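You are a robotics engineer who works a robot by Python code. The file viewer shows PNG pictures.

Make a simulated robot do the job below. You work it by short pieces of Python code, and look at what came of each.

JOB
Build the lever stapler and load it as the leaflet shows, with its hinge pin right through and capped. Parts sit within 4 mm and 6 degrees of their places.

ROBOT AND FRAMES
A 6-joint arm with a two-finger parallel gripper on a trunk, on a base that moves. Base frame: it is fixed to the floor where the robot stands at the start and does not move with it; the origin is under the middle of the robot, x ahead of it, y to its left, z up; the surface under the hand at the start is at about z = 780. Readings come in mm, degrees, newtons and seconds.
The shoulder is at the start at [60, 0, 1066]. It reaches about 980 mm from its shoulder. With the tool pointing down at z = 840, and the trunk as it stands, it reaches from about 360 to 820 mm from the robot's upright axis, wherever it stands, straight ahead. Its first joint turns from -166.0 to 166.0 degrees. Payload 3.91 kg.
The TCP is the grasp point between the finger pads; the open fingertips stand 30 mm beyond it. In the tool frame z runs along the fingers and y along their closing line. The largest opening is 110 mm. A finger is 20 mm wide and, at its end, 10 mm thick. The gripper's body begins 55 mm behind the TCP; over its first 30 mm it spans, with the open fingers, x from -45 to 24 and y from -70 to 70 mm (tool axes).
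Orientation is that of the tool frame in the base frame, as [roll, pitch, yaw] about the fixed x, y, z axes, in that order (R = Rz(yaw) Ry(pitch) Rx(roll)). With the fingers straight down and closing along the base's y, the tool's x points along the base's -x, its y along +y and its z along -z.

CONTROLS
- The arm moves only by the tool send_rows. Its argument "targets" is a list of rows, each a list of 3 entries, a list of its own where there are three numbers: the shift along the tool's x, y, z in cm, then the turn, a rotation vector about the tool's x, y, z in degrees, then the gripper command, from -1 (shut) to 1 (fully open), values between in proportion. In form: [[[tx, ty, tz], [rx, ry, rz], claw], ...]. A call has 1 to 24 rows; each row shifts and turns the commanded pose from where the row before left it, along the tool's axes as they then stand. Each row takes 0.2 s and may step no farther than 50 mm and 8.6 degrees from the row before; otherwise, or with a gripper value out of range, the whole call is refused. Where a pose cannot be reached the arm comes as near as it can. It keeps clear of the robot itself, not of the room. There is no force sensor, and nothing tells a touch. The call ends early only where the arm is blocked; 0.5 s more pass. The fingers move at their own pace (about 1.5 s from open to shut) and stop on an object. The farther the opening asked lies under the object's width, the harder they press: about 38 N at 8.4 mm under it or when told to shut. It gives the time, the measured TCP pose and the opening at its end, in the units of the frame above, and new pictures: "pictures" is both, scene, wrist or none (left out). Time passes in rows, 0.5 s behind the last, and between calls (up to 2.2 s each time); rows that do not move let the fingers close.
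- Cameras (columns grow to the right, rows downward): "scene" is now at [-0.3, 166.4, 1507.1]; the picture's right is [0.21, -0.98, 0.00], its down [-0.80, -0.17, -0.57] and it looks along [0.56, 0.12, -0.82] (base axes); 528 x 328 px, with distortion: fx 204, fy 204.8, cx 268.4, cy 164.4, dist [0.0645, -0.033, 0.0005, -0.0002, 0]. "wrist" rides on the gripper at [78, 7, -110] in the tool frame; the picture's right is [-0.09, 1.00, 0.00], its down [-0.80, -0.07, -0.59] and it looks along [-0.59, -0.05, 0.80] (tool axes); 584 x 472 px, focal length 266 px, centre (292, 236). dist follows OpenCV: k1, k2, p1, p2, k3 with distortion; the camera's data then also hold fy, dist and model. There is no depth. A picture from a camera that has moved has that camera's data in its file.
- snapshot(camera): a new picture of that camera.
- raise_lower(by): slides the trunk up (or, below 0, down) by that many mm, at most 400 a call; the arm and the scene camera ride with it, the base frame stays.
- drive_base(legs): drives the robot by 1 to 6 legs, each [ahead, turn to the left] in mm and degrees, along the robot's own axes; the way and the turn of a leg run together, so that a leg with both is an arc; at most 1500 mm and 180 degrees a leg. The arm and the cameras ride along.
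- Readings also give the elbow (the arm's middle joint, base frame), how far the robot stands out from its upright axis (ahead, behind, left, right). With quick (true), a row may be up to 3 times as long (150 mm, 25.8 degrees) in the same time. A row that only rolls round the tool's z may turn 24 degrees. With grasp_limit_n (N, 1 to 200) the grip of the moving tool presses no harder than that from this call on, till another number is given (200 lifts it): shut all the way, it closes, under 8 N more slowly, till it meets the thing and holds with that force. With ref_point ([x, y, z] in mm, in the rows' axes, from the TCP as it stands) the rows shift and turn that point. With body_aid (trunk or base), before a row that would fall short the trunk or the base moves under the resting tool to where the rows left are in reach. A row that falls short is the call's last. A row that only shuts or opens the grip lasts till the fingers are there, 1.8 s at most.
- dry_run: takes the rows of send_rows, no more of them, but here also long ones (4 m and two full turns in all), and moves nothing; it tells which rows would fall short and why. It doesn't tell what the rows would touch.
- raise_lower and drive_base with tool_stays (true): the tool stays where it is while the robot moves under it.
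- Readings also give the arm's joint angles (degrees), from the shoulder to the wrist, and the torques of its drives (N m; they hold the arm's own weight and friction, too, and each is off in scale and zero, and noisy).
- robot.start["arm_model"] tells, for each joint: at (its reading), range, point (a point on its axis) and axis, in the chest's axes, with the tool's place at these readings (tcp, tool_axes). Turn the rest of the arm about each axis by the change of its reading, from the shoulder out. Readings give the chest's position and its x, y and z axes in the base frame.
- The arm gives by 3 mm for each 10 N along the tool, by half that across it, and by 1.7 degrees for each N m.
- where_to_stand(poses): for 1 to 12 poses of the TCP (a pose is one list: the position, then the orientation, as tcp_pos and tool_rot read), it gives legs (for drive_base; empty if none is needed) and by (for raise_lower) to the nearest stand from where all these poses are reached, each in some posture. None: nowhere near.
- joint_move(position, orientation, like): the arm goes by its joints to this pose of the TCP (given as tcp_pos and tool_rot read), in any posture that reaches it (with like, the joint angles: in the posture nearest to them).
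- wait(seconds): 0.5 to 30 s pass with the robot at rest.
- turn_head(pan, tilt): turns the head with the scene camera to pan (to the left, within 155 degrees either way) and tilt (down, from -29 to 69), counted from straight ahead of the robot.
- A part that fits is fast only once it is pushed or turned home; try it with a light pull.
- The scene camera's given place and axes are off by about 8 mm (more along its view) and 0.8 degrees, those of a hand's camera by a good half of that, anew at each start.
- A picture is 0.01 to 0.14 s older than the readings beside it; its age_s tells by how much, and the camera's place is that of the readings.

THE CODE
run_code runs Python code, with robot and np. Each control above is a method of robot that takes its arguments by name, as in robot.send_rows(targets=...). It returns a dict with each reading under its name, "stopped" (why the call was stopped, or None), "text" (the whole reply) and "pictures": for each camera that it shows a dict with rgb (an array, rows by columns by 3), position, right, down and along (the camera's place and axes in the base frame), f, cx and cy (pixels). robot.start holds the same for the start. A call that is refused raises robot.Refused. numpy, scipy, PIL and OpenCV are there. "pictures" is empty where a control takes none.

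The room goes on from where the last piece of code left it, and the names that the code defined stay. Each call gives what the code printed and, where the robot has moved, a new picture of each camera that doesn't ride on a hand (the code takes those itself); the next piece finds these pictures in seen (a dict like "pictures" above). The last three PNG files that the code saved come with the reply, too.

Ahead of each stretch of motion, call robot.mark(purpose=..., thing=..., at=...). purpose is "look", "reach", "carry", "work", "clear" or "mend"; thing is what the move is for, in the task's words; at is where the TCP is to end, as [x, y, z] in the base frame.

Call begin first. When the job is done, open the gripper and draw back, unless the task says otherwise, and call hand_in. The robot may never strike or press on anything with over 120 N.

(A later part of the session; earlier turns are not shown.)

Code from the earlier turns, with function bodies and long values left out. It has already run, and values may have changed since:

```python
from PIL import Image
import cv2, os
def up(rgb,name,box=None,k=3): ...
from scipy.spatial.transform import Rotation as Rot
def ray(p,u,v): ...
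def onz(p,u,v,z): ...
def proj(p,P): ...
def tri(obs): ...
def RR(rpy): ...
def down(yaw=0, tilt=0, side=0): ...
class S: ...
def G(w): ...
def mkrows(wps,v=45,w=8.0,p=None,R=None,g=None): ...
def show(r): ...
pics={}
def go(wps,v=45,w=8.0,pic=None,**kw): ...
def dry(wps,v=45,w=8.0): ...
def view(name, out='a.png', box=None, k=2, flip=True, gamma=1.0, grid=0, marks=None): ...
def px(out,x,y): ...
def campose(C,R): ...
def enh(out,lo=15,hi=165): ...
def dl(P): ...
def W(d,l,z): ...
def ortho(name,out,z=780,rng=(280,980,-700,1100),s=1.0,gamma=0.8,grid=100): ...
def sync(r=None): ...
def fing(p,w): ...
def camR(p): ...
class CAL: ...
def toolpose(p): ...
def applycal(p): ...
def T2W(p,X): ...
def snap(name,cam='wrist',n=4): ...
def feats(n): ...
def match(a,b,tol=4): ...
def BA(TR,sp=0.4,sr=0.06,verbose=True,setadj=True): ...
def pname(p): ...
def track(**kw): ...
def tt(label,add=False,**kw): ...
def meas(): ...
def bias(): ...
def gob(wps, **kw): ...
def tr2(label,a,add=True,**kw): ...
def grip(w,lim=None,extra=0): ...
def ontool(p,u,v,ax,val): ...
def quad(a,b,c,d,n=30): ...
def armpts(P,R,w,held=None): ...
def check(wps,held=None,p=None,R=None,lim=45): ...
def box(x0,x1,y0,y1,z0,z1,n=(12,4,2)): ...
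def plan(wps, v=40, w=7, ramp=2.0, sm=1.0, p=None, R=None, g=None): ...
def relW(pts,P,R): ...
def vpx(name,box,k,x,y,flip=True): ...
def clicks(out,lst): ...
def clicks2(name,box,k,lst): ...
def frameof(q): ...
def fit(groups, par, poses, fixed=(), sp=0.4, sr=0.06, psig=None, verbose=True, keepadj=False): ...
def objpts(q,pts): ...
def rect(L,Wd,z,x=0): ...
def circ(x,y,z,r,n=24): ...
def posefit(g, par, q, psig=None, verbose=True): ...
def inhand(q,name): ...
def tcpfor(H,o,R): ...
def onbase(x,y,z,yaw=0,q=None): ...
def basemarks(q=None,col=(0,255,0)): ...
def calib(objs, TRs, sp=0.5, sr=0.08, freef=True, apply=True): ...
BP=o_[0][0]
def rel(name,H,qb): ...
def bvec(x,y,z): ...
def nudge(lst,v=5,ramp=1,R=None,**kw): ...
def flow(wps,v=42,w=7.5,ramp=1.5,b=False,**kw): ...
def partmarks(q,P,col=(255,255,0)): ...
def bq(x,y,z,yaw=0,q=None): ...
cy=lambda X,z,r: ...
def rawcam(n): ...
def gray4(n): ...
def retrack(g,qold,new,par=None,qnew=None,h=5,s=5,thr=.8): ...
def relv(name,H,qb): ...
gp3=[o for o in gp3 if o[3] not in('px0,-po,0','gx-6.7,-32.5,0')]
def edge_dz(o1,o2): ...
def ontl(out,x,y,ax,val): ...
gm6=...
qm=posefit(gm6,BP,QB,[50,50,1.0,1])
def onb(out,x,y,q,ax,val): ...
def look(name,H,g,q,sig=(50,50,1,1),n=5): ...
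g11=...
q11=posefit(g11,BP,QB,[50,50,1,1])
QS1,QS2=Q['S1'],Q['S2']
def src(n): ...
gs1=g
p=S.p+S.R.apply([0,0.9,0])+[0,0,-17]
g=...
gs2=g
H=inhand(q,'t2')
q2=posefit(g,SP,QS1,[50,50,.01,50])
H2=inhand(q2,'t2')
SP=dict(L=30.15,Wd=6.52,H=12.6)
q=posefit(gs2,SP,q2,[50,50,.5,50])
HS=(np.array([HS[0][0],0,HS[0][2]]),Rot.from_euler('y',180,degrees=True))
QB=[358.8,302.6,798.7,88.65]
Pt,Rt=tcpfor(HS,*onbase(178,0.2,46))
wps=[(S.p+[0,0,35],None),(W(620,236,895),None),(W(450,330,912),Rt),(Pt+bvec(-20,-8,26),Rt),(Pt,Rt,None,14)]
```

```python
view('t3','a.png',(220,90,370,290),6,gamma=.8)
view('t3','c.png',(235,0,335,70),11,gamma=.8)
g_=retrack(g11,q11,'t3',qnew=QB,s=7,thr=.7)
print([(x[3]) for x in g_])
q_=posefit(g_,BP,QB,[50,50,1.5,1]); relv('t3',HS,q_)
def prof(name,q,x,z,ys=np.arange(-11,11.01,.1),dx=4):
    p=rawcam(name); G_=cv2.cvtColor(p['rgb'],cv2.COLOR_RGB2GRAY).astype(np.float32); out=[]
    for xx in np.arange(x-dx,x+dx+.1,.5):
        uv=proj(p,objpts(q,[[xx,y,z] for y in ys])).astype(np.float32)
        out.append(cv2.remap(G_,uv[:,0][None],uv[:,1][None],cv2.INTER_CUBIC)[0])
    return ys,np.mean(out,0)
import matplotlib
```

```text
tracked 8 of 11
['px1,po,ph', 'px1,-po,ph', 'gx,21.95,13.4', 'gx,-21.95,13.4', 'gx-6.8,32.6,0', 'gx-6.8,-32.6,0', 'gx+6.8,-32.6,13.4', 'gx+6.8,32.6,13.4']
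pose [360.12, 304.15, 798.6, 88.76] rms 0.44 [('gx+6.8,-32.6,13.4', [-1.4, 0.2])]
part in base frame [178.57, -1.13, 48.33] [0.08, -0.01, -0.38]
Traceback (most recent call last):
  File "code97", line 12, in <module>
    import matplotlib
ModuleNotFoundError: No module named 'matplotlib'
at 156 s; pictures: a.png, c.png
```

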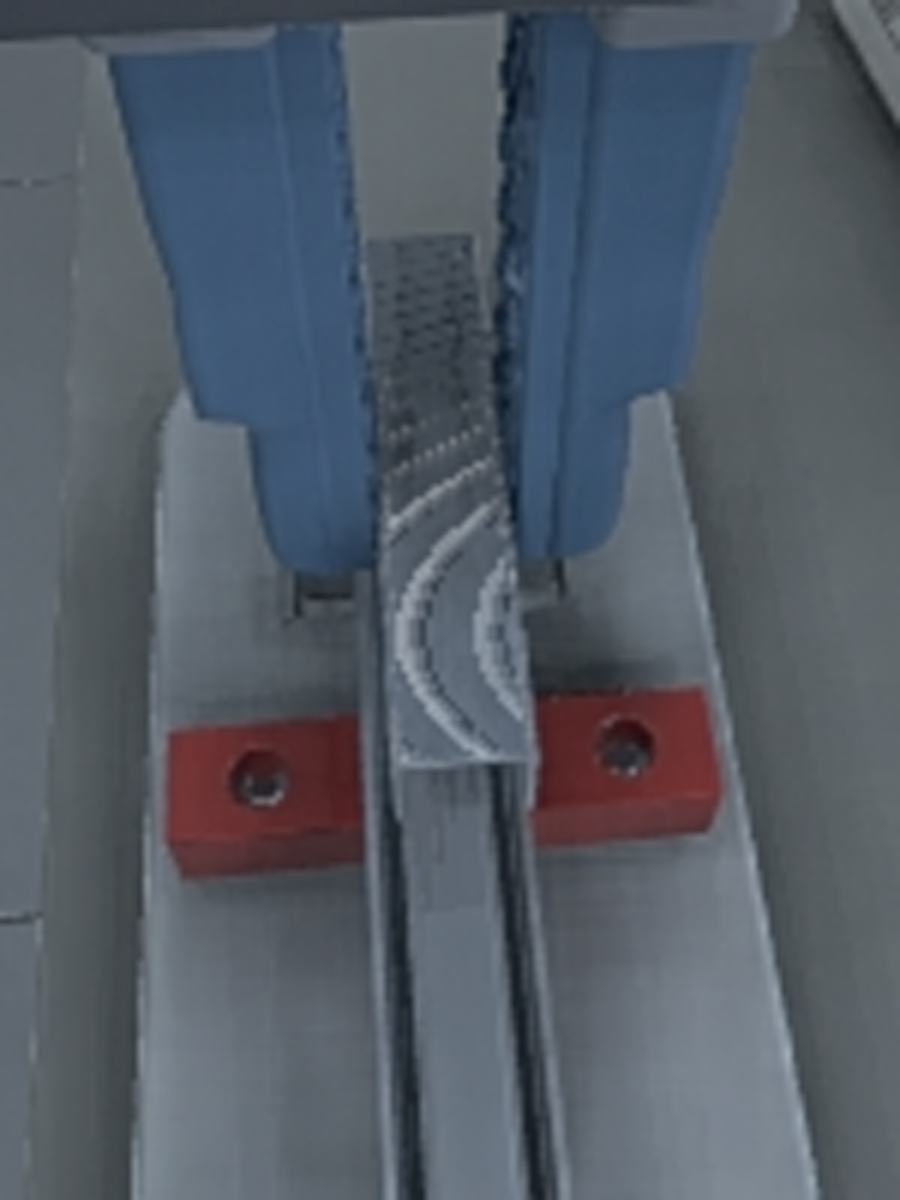

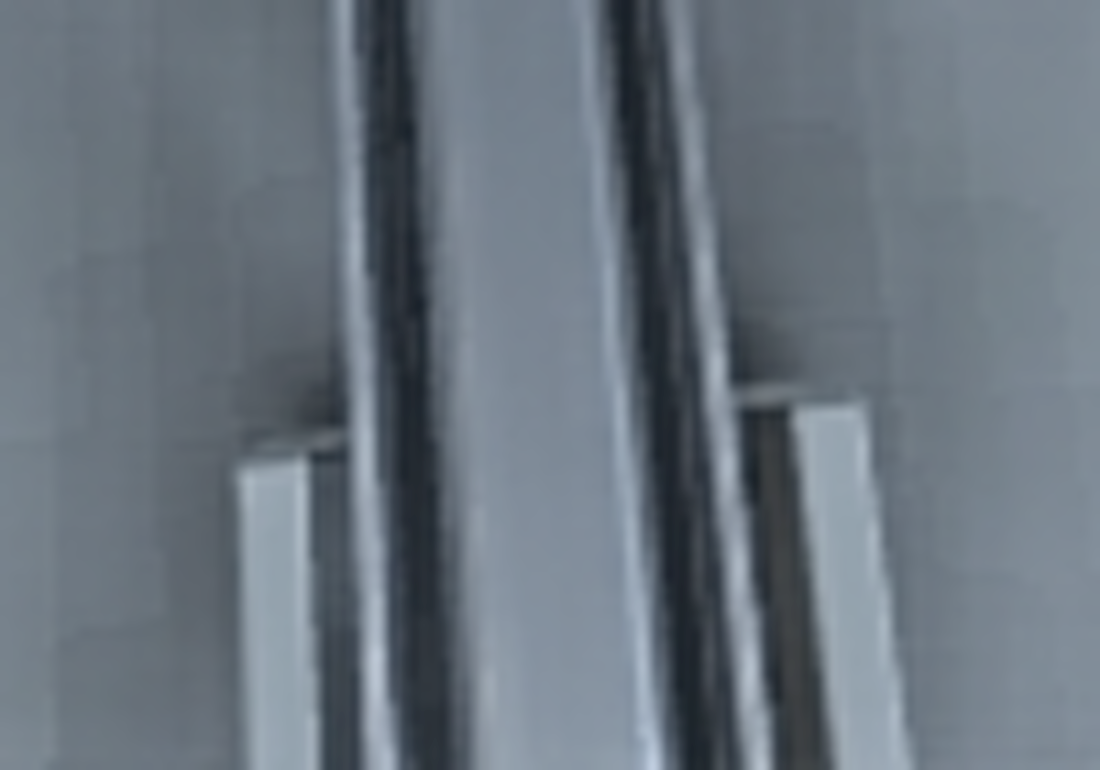

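```python
def tprof(name,x,z,ys=np.arange(-12,12.01,.1),dx=3):
    p=rawcam(name); G_=cv2.cvtColor(p['rgb'],cv2.COLOR_RGB2GRAY).astype(np.float32); out=[]; t,Rt=toolpose(pics[name])
    for xx in np.arange(x-dx,x+dx+.1,.5):
        uv=proj(p,t+Rt.apply([[xx,y,z] for y in ys])).astype(np.float32)
        out.append(cv2.remap(G_,uv[:,0][None],uv[:,1][None],cv2.INTER_CUBIC)[0])
    return ys,np.mean(out,0)
def magline(name,z,xs=(40,50,60,70,80),y0=0,show=True):
    res=[]; im=np.zeros((600,1200,3),np.uint8)+255
    for i,x in enumerate(xs):
        ys,v=tprof(name,x,z); pk=[]
        for s in (1,-1):
            # inner edge of the wall top: steepest rise going outward
            m=(s*(ys-y0)>6.0)&(s*(ys-y0)<8.6); d=s*np.gradient(cv2.GaussianBlur(v[None],(0,0),2)[0]); j=np.where(m)[0][d[m].argmax()]; pk.append(ys[j])
        res.append((x,(pk[0]+pk[1])/2,(pk[0]-pk[1])/2))
        cv2.polylines(im,[np.c_[600-ys*50,590-v*2.5-i*30].astype(np.int32)],False,[(255,0,0),(0,160,0),(0,0,255),(200,0,200),(0,0,0),(0,160,160)][i%6],1,cv2.LINE_AA)
    for y in range(-12,13): cv2.line(im,(600-y*50,585),(600-y*50,600),(0,0,0)); cv2.putText(im,str(y),(592-y*50,580),0,.45,(0,0,0))
    if show: Image.fromarray(im).save('c.png')
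    res=np.array(res); a=np.polyfit(res[:,0],res[:,1],1); print(np.round(res,2).tolist(),'y at tool x=0: %.2f, slope %.2f deg'%(a[1],np.degrees(a[0]))); return a
cur,ang=relv('t3',HS,q_)
a=magline('t3',HS[0][2]+cur[2]-34.5,y0=1,xs=(40,50,60,70,80))
```

```text
part in base frame [178.57, -1.13, 48.33] [0.08, -0.01, -0.38]
[[40.0, 1.15, 7.25], [50.0, 1.05, 7.25], [60.0, 1.05, 7.25], [70.0, 1.05, 7.25], [80.0, 1.0, 7.3]] y at tool x=0: 1.24, slope -0.17 deg
at 156 s; pictures: c.png
```

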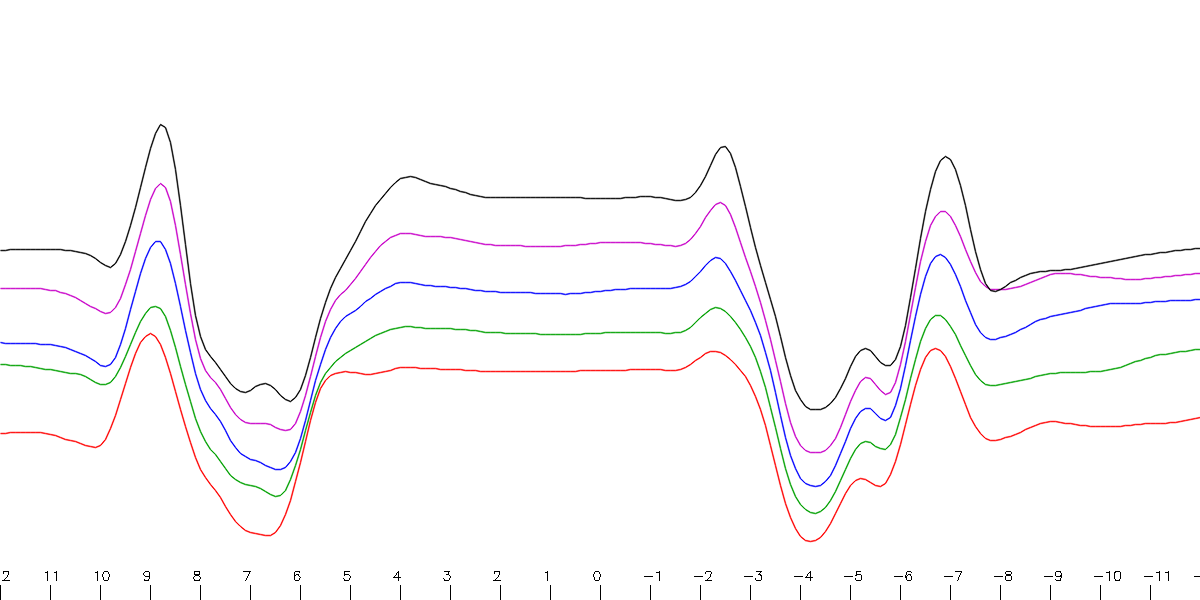

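```python
gt3=g_; qt3=q_
Rn=Rot.from_euler('z',0.25,degrees=True)*S.R
r=nudge([(2,1.1,-3.8)],v=4,R=Rn)
cur,ang,q_,g_=look('t4',HS,gt3,qt3,sig=(50,50,1.5,1))
a=magline('t4',HS[0][2]+cur[2]-34.5,y0=0,show=False)
view('t4','a.png',(220,90,370,290),6,gamma=.8)
```

```text
rows 3 t 156.7 at [362.9 487.2 878.5] miss [1.1 2.3 1.5] [-0.   0.2 -0.1] lag [1.1 2.3 1.5] w 12.6 
   q [11.3, 55.2, 0.0, 80.8, 0.1, 44.0, -15.7] tq [0.12, -26.17, 0.57, -7.46, -0.2, 0.06, -0.01]
tracked 8 of 8
pose [358.88, 304.24, 798.81, 88.69] rms 0.46 [('gx+6.8,-32.6,13.4', [-1.6, 0.3])]
part in base frame [180.65, 0.25, 43.57] [0.21, 0.02, 0.1]
[[40.0, 0.05, 7.35], [50.0, 0.1, 7.3], [60.0, 0.15, 7.35], [70.0, 0.2, 7.3], [80.0, 0.2, 7.3]] y at tool x=0: -0.10, slope 0.23 deg
at 157 s; pictures: scene, a.png
```

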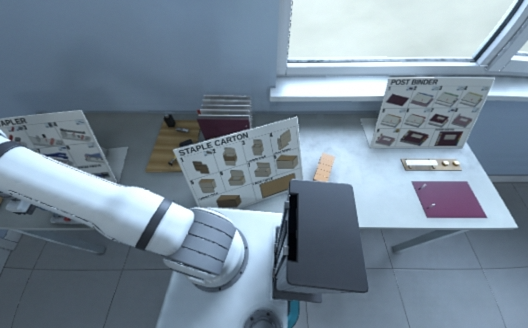

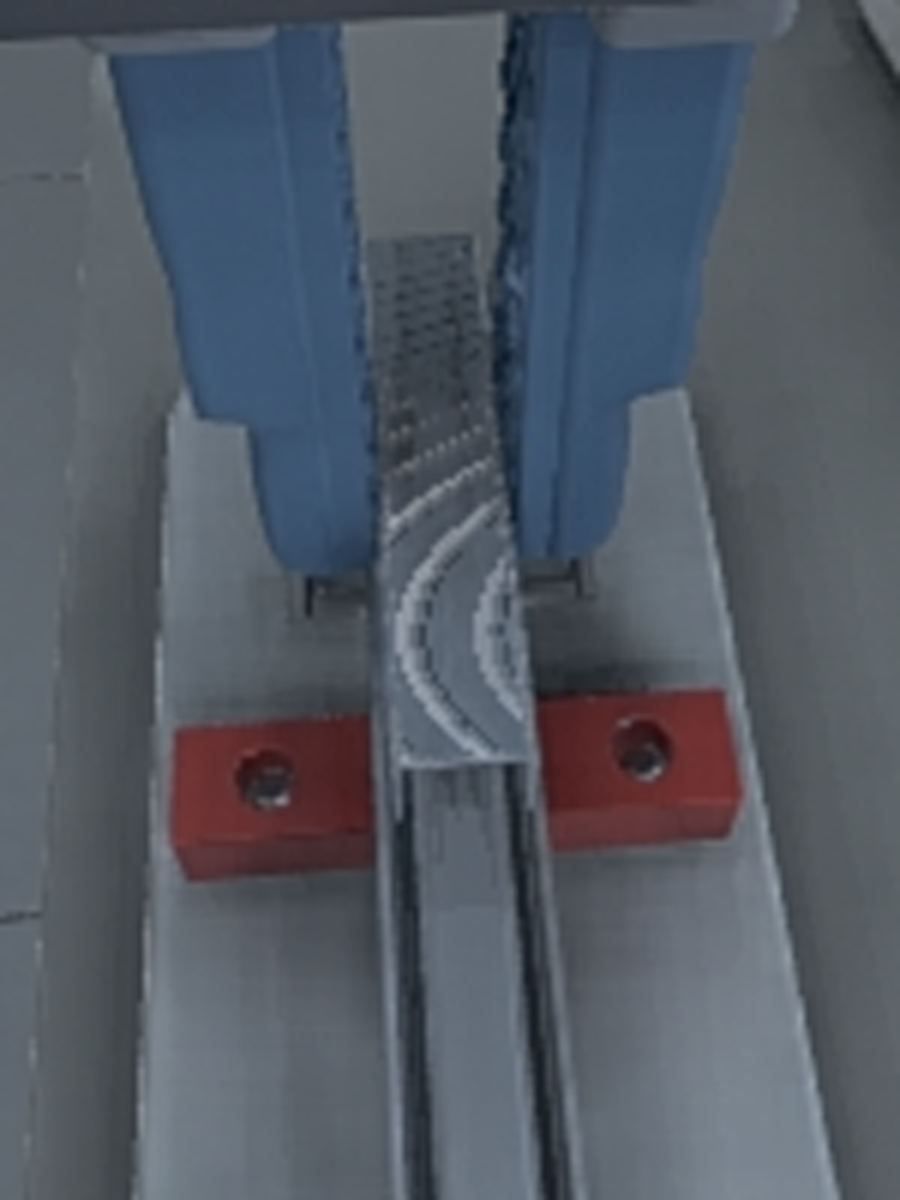

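```python
gt4=g_; qt4=q_
r=nudge([(0,0,-8)],v=4)
cur,ang,q_,g_=look('t5',HS,gt4,qt4,sig=(50,50,1.5,1))
a=magline('t5',HS[0][2]+cur[2]-34.5,y0=0,show=False)
view('t5','a.png',(220,90,370,290),6,gamma=.8)
```

```text
rows 3 t 157.6 at [362.8 487.  869.8] miss [1.  2.1 0.8] None lag [1.  2.1 0.8] w 12.6 
   q [11.3, 56.0, 0.0, 80.6, 0.1, 43.5, -15.7] tq [0.8, -26.2, 0.45, -7.41, -0.21, -0.1, 0.02]
tracked 7 of 8
pose [359.09, 303.88, 797.67, 88.65] rms 0.57 [('gx+6.8,-32.6,13.4', [-1.9, 0.6])]
part in base frame [180.91, 0.7, 36.05] [0.18, -0.09, 0.18]
[[40.0, -0.1, 7.3], [50.0, -0.1, 7.3], [60.0, -0.1, 7.3], [70.0, -0.1, 7.3], [80.0, -0.1, 7.3]] y at tool x=0: -0.10, slope 0.00 deg
at 158 s; pictures: scene, a.png
```

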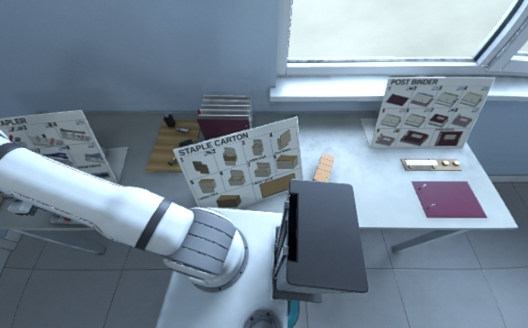

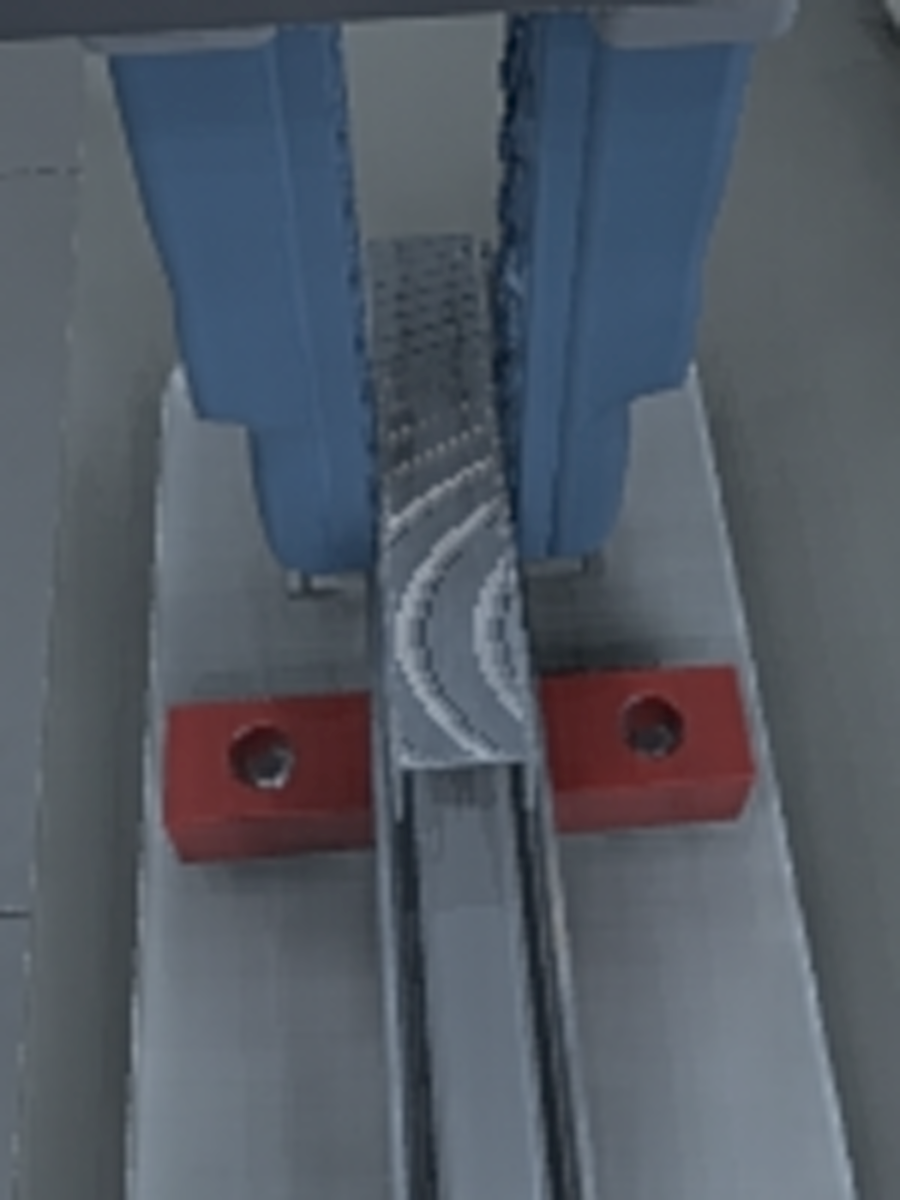

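```python
gt5=g_; qt5=q_
r=nudge([(0,-0.1,-6.2)],v=3.5)
cur,ang,q_,g_=look('t6',HS,gt4,qt4,sig=(50,50,1.5,1))
a=magline('t6',HS[0][2]+cur[2]-34.5,y0=0,show=False)
view('t6','a.png',(220,90,370,290),6,gamma=.8)
```

```text
rows 3 t 158.4 at [361.5 486.7 865.4] miss [-0.4  1.7  2.6] None lag [-0.4  1.7  2.6] w 12.6 
   q [11.3, 56.5, 0.0, 80.7, 0.1, 42.8, -15.6] tq [0.79, -26.17, 0.38, -7.08, -0.11, -0.04, -0.06]
tracked 8 of 8
pose [357.81, 304.02, 798.96, 88.59] rms 0.57 [('gx+6.8,-32.6,13.4', [-2.0, 0.4])]
part in base frame [180.42, 0.9, 30.31] [0.12, -0.12, 0.19]
[[40.0, -0.2, 7.3], [50.0, -0.2, 7.3], [60.0, -0.2, 7.3], [70.0, -0.25, 7.25], [80.0, -0.25, 7.25]] y at tool x=0: -0.13, slope -0.09 deg
at 158 s; pictures: scene, a.png
```

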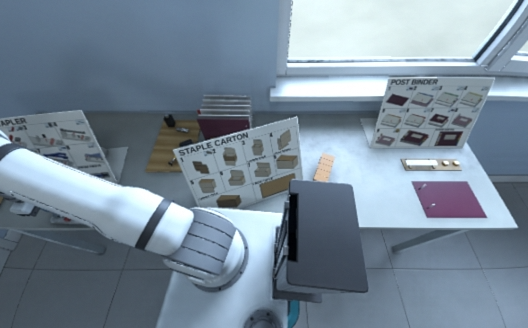

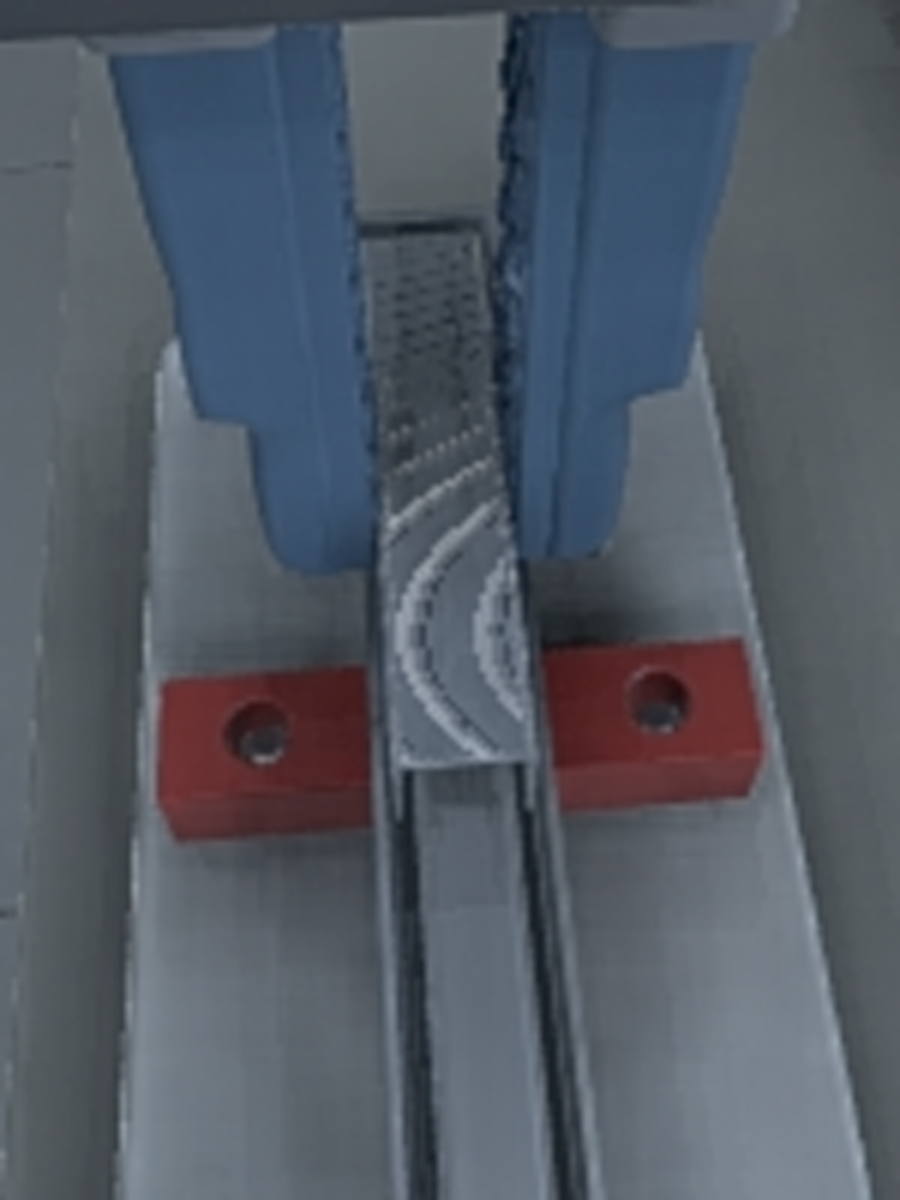

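```python
view('t6','a.png',(280,235,320,265),26,gamma=.7)
view('t5','b.png',(280,235,320,265),26,gamma=.7)
```

```text
at 158 s; pictures: a.png, b.png
```

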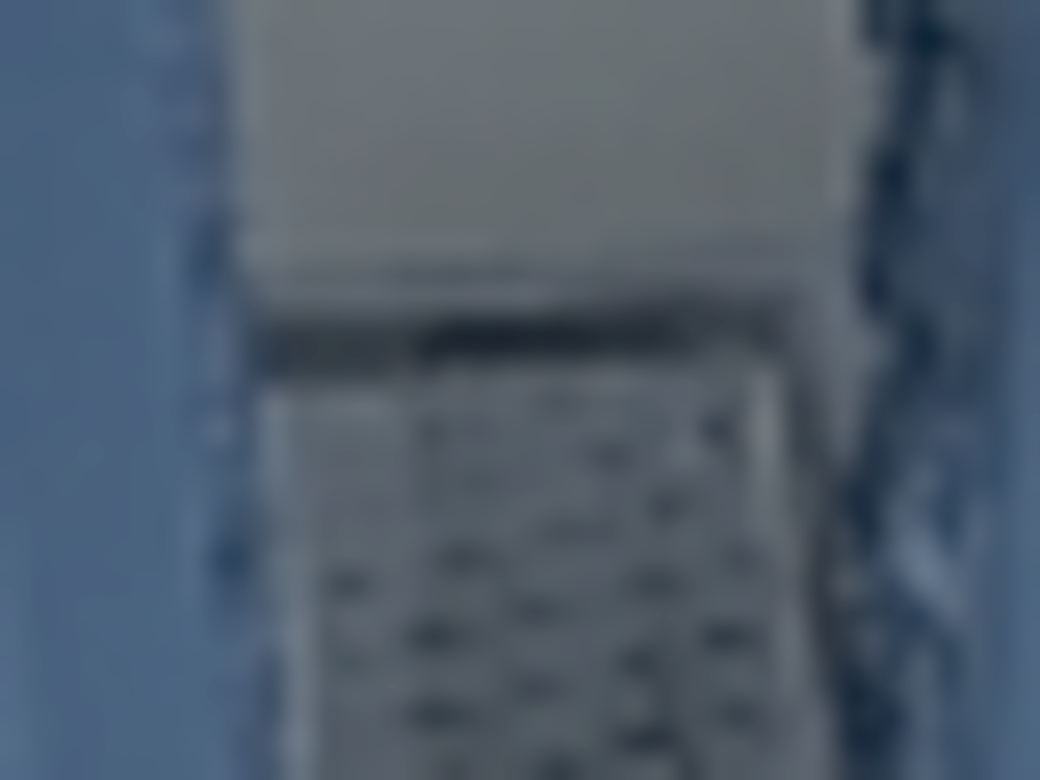

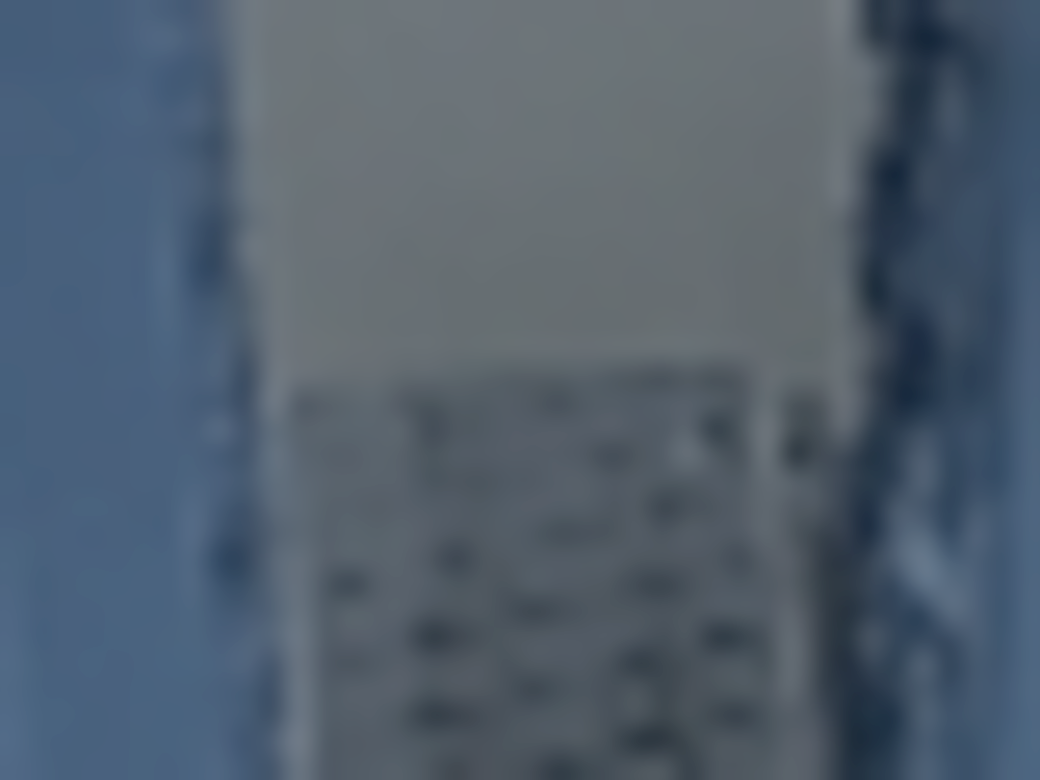

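```python
print(onb('a.png',520,312,q_,2,42.5),onb('a.png',520,258,q_,2,42.5),onb('a.png',520,366,q_,2,42.7))
r=nudge([(1.3,0,-0.7)],v=2)
cur,ang,q_,g_=look('t7',HS,gt4,qt4,sig=(50,50,1.5,1))
view('t7','a.png',(280,235,320,265),26,gamma=.7)
```

```text
[212.65, 0.88, 42.5] [214.45, 0.77, 42.5] [210.69, 0.99, 42.7]
rows 2 t 159.1 at [363.  487.7 863.6] miss [1.1 1.5 1.5] None lag [1.1 1.5 1.5] w 12.6 
   q [11.3, 56.7, 0.0, 80.3, 0.1, 43.0, -15.7] tq [0.47, -26.01, 0.5, -7.39, -0.19, 0.06, 0.02]
tracked 7 of 8
pose [359.5, 303.75, 797.95, 88.68] rms 0.65 [('gx+6.8,-32.6,13.4', [-2.2, 0.4])]
part in base frame [181.72, 0.84, 29.52] [0.16, -0.05, 0.18]
at 159 s; pictures: scene, a.png
```

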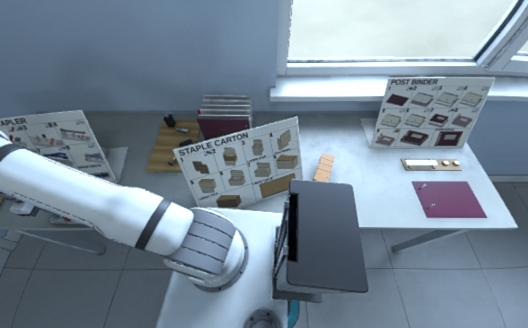

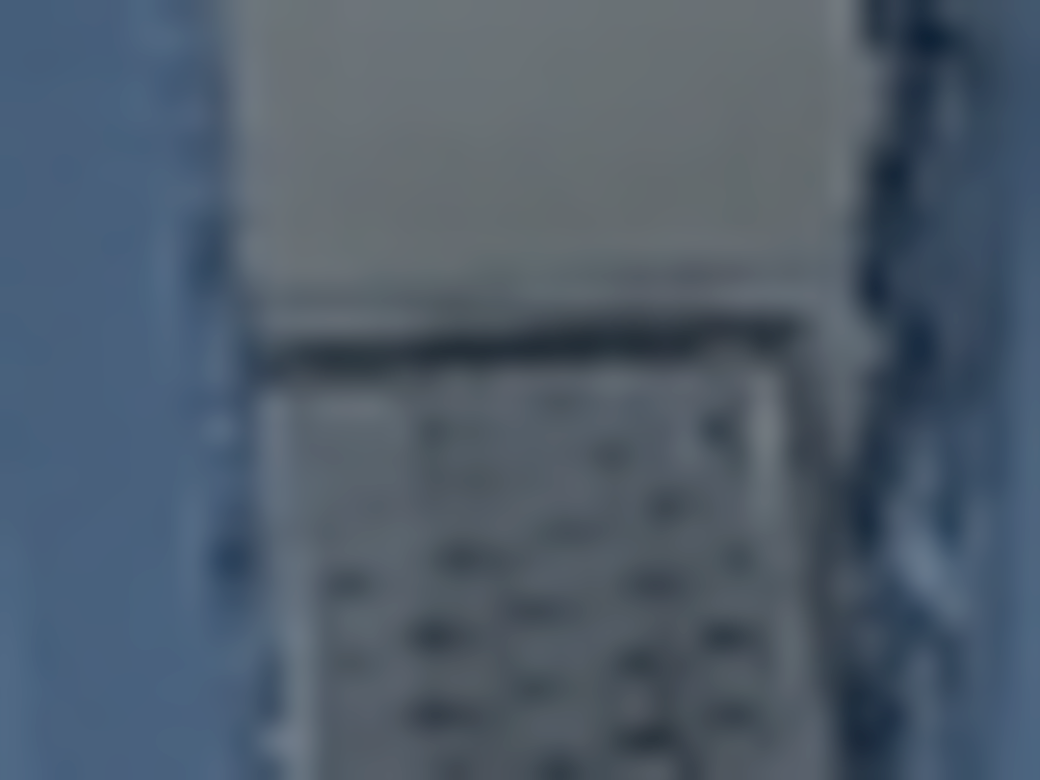

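```python
robot.mark(purpose='clear',thing='first staple strip',at=(S.p+bvec(-30,-3,42)).tolist())
r=grip(26)
r=flow([(S.p+bvec(0,0,16),None,None,14),(S.p+bvec(-30,-3,42),None,30)],v=25)
snap('t8',n=5)
g_=retrack(g11,q11,'t8',qnew=QB,s=7,thr=.7); q_=posefit(g_,BP,QB,[50,50,1.5,1]); qt8=q_; gt8=g_
view('t8','a.png',(250,130,350,280),8,gamma=.8)
view('t8','b.png',None,2)
```

```text
t 159.9 tcp [184.3 577.9 862.9] rot [179.9, -0.1, -72.0] w 26.8 stopped None
   err [0.4 0.3 0.8] [-0.1  0.1  0.1] q [11.2, 56.8, 0.0, 80.2, 0.1, 43.1, -15.6] tq [0.89, -26.35, 0.39, -7.04, -0.21, -0.02, 0.01]
rows 5 t 161.2 at [365.3 458.  907.3] miss [1.1 1.8 3.2] None lag [1.1 1.8 3.2] w 29.5 
   q [12.3, 49.4, 0.0, 87.8, 0.2, 42.9, -16.7] tq [0.94, -23.85, 0.51, -7.45, -0.26, 0.03, 0.03]
tracked 11 of 11
pose [359.6, 302.99, 798.28, 88.81] rms 0.93 [('fx0,-fy,0', [1.1, 4.0])]
at 161 s; pictures: scene, a.png, b.png
```

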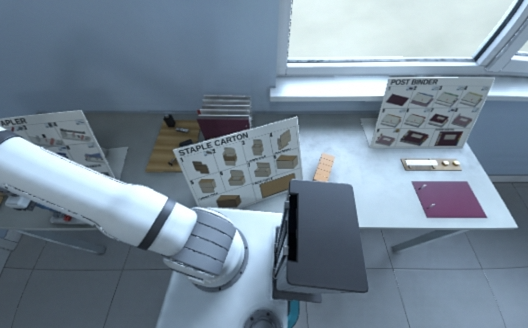

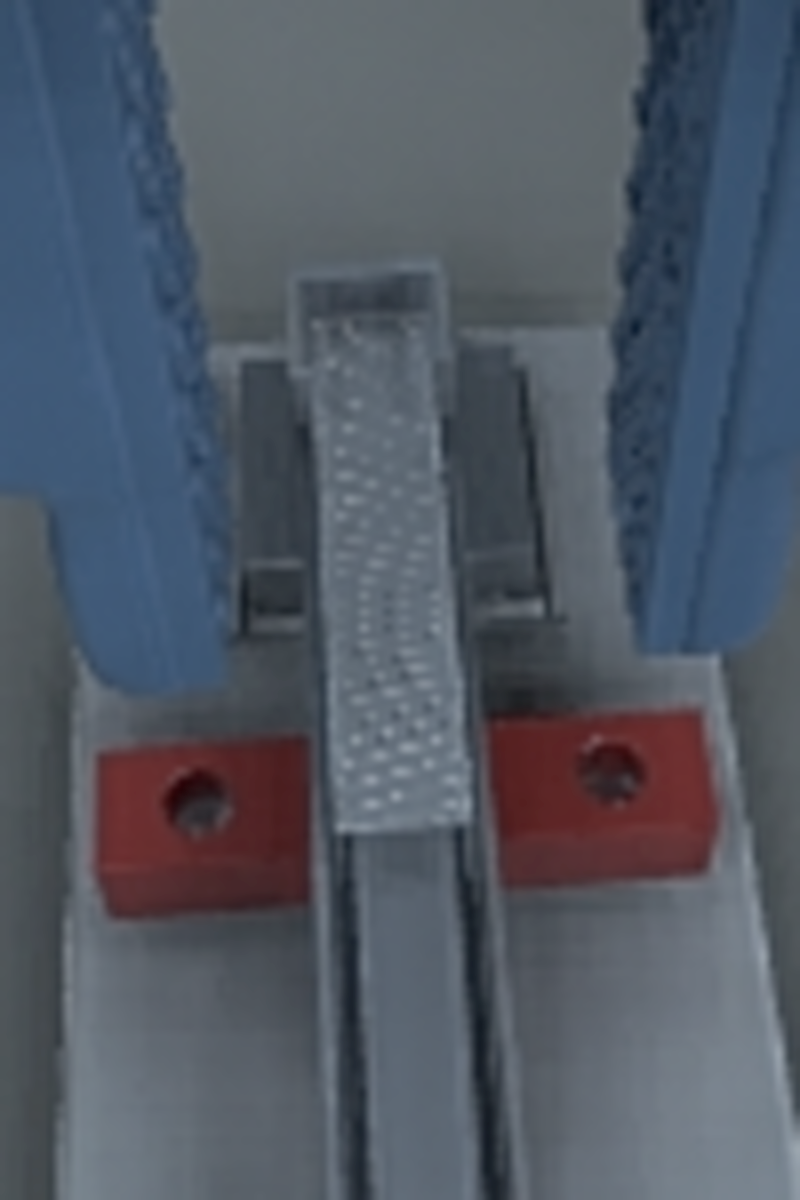

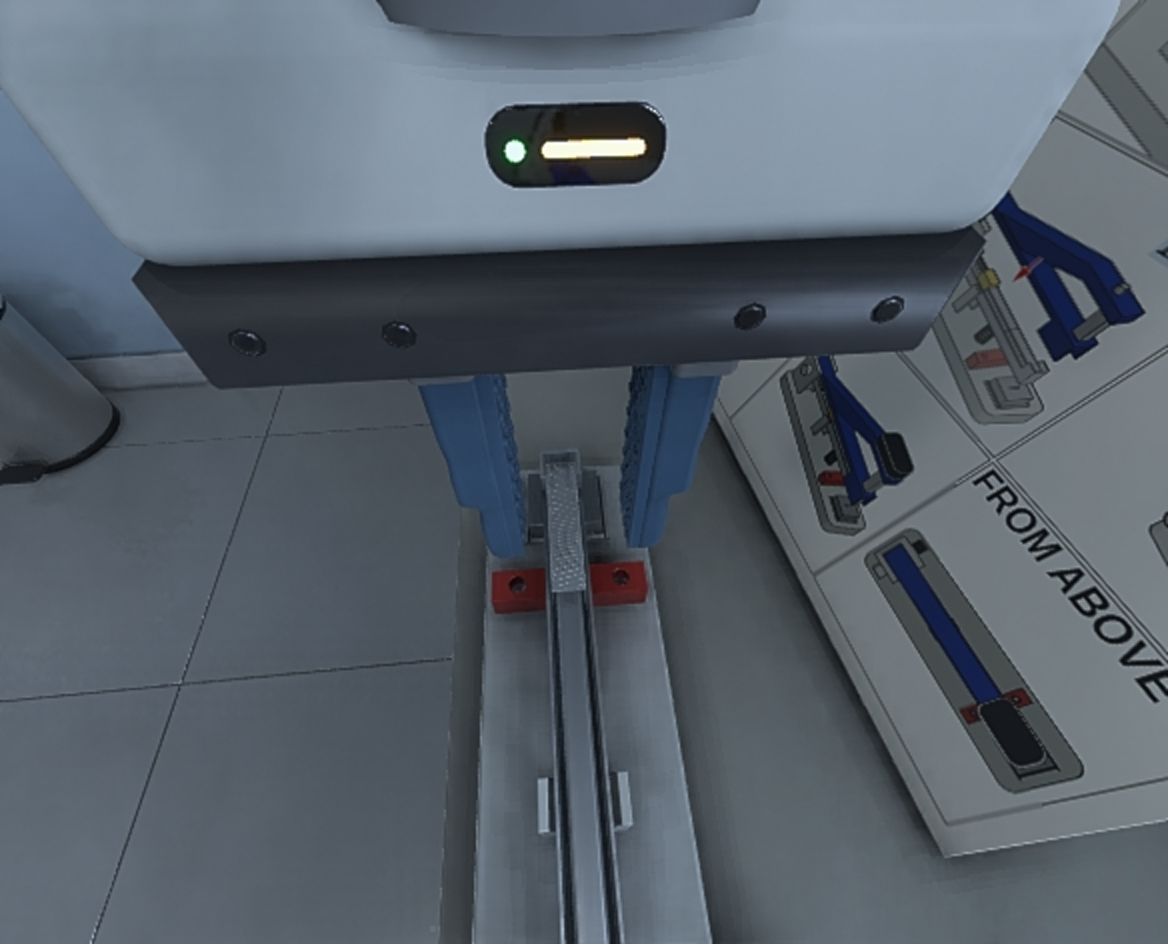

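```python
print(onb('a.png',403,830,q_,2,38.8),onb('a.png',370,317,q_,2,38.8),onb('a.png',370,277,q_,2,42.5))
QS2b=[768.1,157.2,786.7,78.15]
R2=down(19+QS2b[3])
P2=objpts(QS2b,[[18,0,0]])[0]; P2[2]=786.7+36.2
wps=[(W(450,320,912),down(104)),(W(640,228,895),R2),(P2+[0,0,45],R2,30),(P2+[0,0,15],R2,30,14)]
check(wps+[(P2,R2)])
robot.mark(purpose='reach',thing='second staple strip',at=P2.tolist())
r=flow(wps)
snap('u1',n=5)
view('u1','a.png',(230,90,360,270),7,marks=partmarks(QS2b,SP))
view('u1','b.png',None,2)
```

```text
[151.04, 0.43, 38.8] [209.99, 0.28, 38.8] [212.53, 0.01, 42.5]
clear: {('cam', 'rack'): (18, np.float64(3.3))} L 516 667
rows 16 t 164.9 at [773.6 175.6 839.6] miss [1.8 0.8 1.7] [ 0.1  0.1 -0.2] lag [1.8 0.8 1.7] w 29.5 
   q [58.2, 62.4, 0.0, 72.3, 0.2, 45.3, -51.6] tq [0.51, -27.46, 0.4, -7.45, -0.21, -0.08, 0.03]
at 165 s; pictures: scene, a.png, b.png
```

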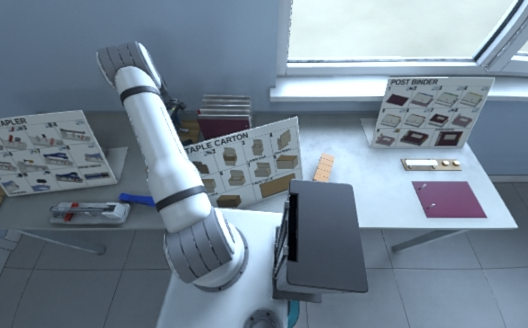

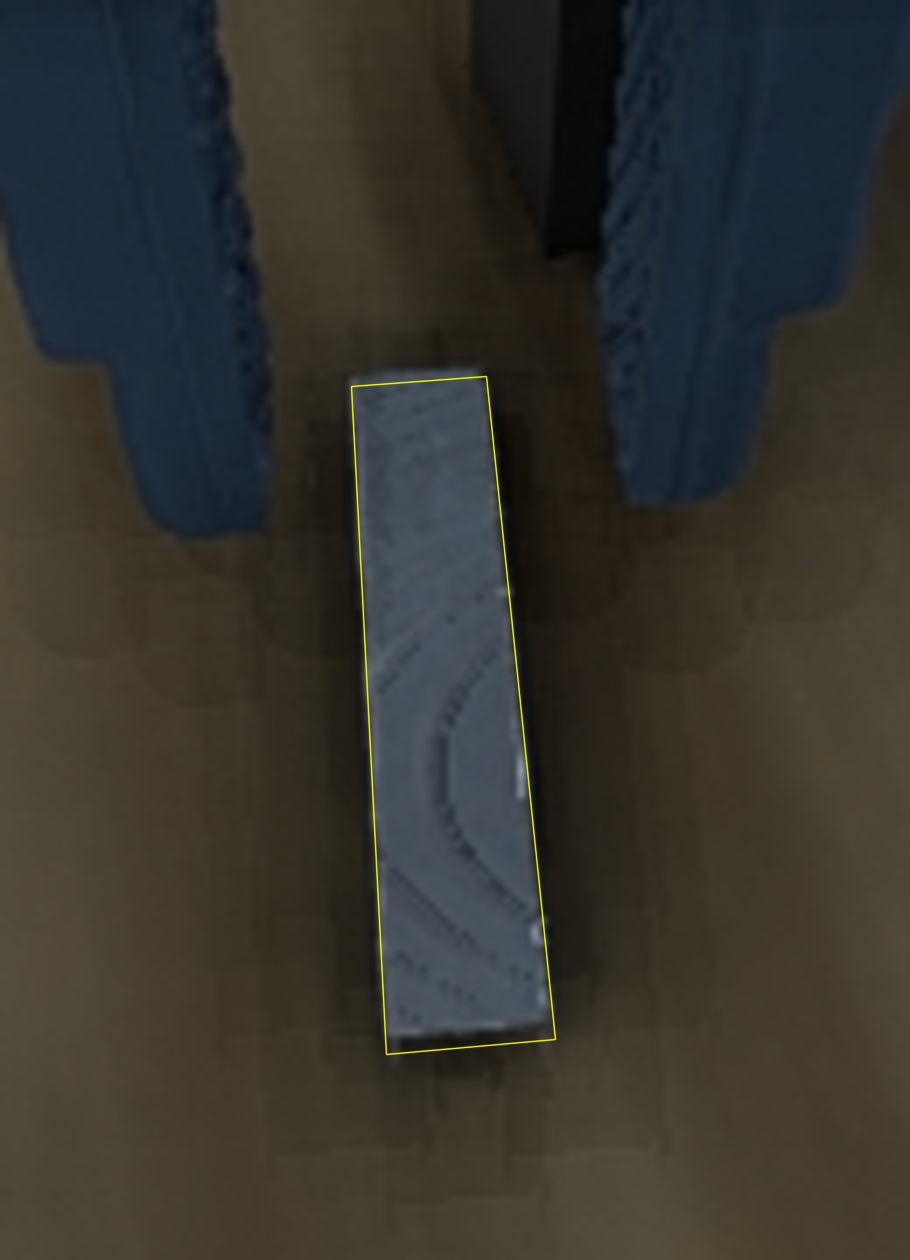

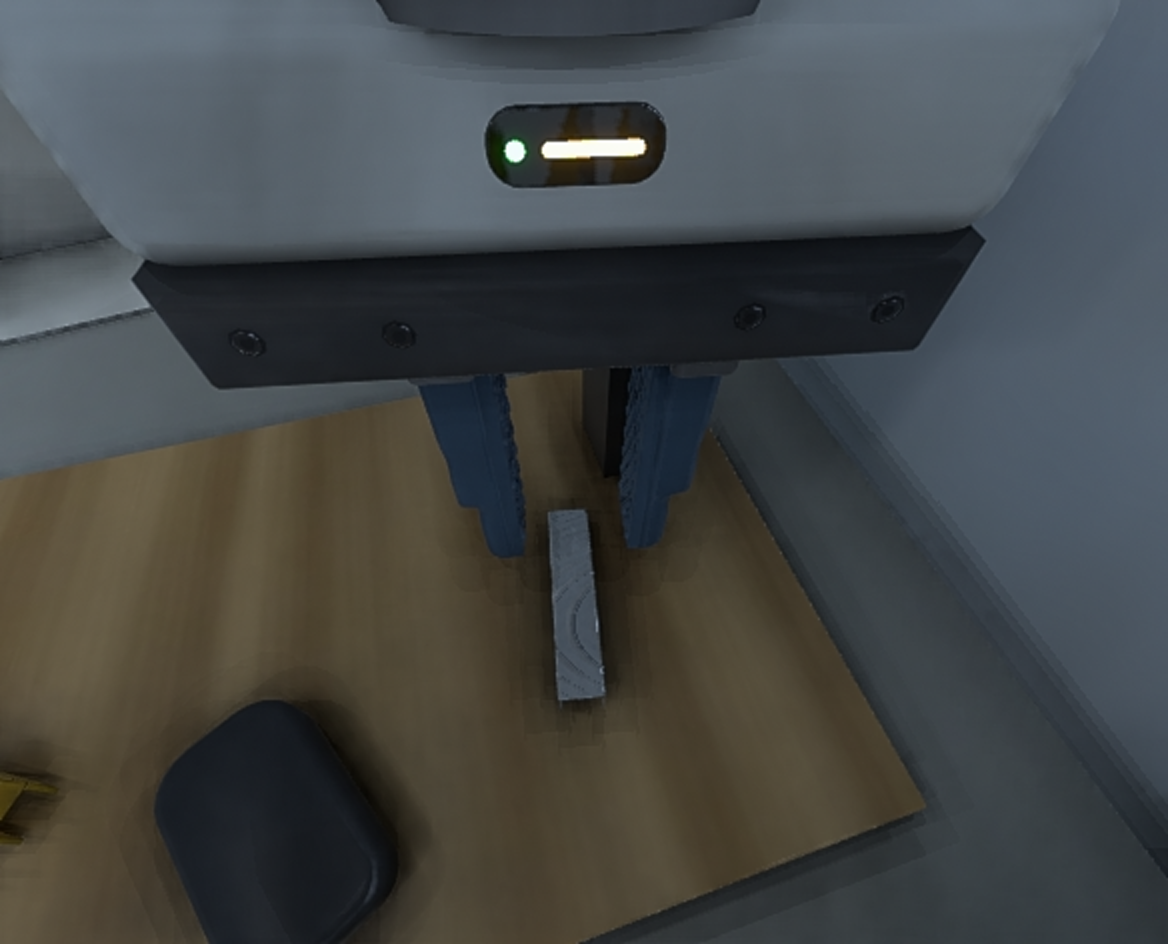

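```python
g=clicks('a.png',[('L,Wd,H',349,376),('L,-Wd,H',485,366),('-L,-Wd,H',551,1020),('-L,Wd,H',386,1036),('-L,Wd,0',390,1066),('-L,-Wd,0',549,1051)])
gu1=g
q=posefit(g,SP,QS2b,[50,50,.7,50])
H=inhand(q,'u1'); print(H[0],(H[1]*Rot.from_euler('y',180,degrees=True)).as_euler('xyz',degrees=True))
dz=H[0][2]-36.2
assert 13<dz<19 and abs(H[0][1])<3
p=S.p+S.R.apply([0,H[0][1]*.8,0])+[0,0,-dz]
r=flow([(p,None,22,9)],ramp=1)
r=grip(0,15)
snap('u2',n=5)
view('u2','a.png',(230,90,360,270),7)
```

```text
pose [768.38, 158.8, 786.17, 78.19] rms 0.36 []
[17.6  1.4 53.4] [ 0.2  0.1 -0.3]
rows 3 t 166.0 at [773.4 176.4 821.8] miss [2.7 1.4 1.2] None lag [2.7 1.4 1.2] w 24.8 
   q [58.0, 64.3, 0.0, 71.6, 0.1, 44.2, -51.4] tq [0.97, -27.87, 0.5, -6.98, -0.21, -0.09, -0.01]
t 167.5 tcp [674.2 416.5 820.7] rot [179.9, 0.1, -83.0] w 12.4 stopped None
   err [2.5 0.1 0. ] [ 0.1  0.1 -0.1] q [58.0, 64.3, 0.0, 71.5, 0.1, 44.3, -51.4] tq [0.74, -26.96, 0.39, -7.26, -0.19, -0.05, 0.01]
at 168 s; pictures: scene, a.png
```

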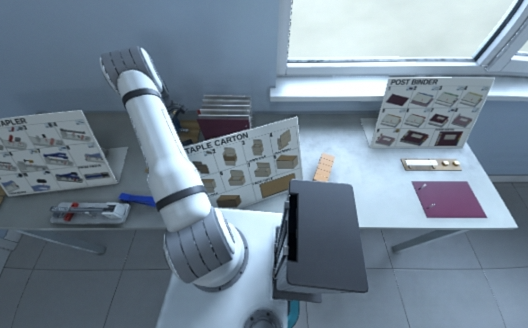

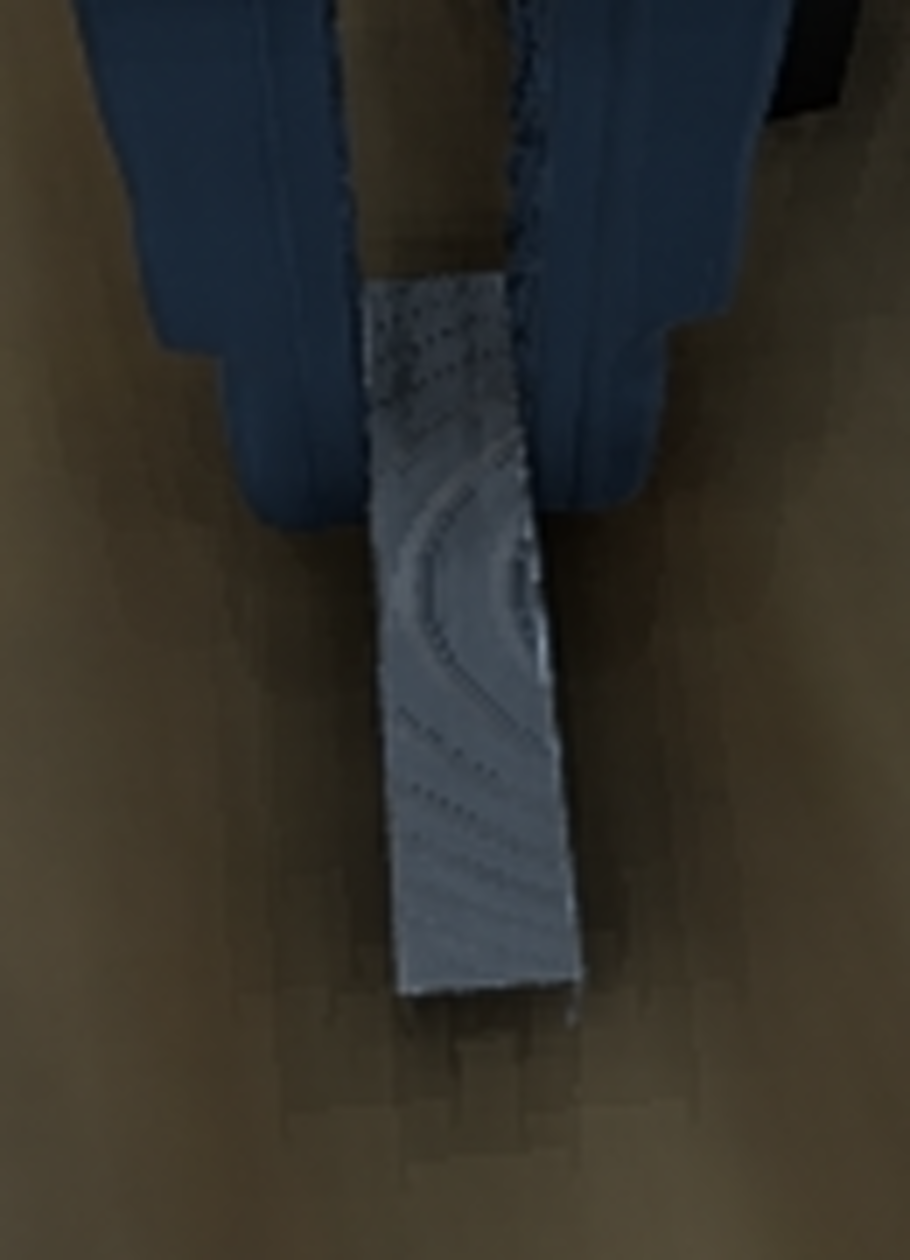

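```python
g=clicks('a.png',[('L,Wd,H',360,283),('L,-Wd,H',507,272),('-L,-Wd,H',584,981),('-L,Wd,H',398,996),('-L,-Wd,0',577,1028)])
gu2=g
q=posefit(g,SP,q,[50,50,1,50])
H=inhand(q,'u2'); print(H[0],(H[1]*Rot.from_euler('y',180,degrees=True)).as_euler('xyz',degrees=True))
HS2=(np.array([H[0][0],0,H[0][2]]),Rot.from_euler('y',180,degrees=True))
Pt,Rt=tcpfor(HS2,*onbase(118,1.2,42))
print(dl(Pt))
wps=[(S.p+[0,0,35],None),(W(650,230,895),None),(W(450,330,912),Rt),(Pt+bvec(-14,-8,28),Rt),(Pt,Rt,None,14)]
check(wps)
robot.mark(purpose='carry',thing='second staple strip',at=tcpfor(HS2,*onbase(121,0.2,29))[0].tolist())
r=flow(wps,v=38)
snap('u3',n=5)
view('u3','a.png',(220,90,370,290),6,gamma=.8)
g_=retrack(gt4,qt4,'u3',qnew=QB,s=7,thr=.7)
view('u3','b.png',None,2,marks=basemarks(QB))
```

```text
pose [769.64, 157.5, 786.74, 77.82] rms 0.12 []
[19.5 -0.2 35.5] [0.1 0.  0.1]
[360.8 440.1 876.2]
clear: {('cam', 'rack'): (18, np.float64(1.0)), ('body', 'leaf1'): (44, np.float64(2.8))} L 524 666
rows 18 t 171.4 at [363.1 441.5 877.7] miss [2.2 1.3 1.6] [ 0.1  0.1 -0.5] lag [2.2 1.3 1.6] w 12.3 
   q [12.6, 50.5, 0.0, 91.3, 0.1, 38.2, -16.2] tq [0.83, -25.15, 0.52, -6.52, -0.13, -0.08, -0.04]
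tracked 5 of 8
at 171 s; pictures: scene, a.png, b.png
```

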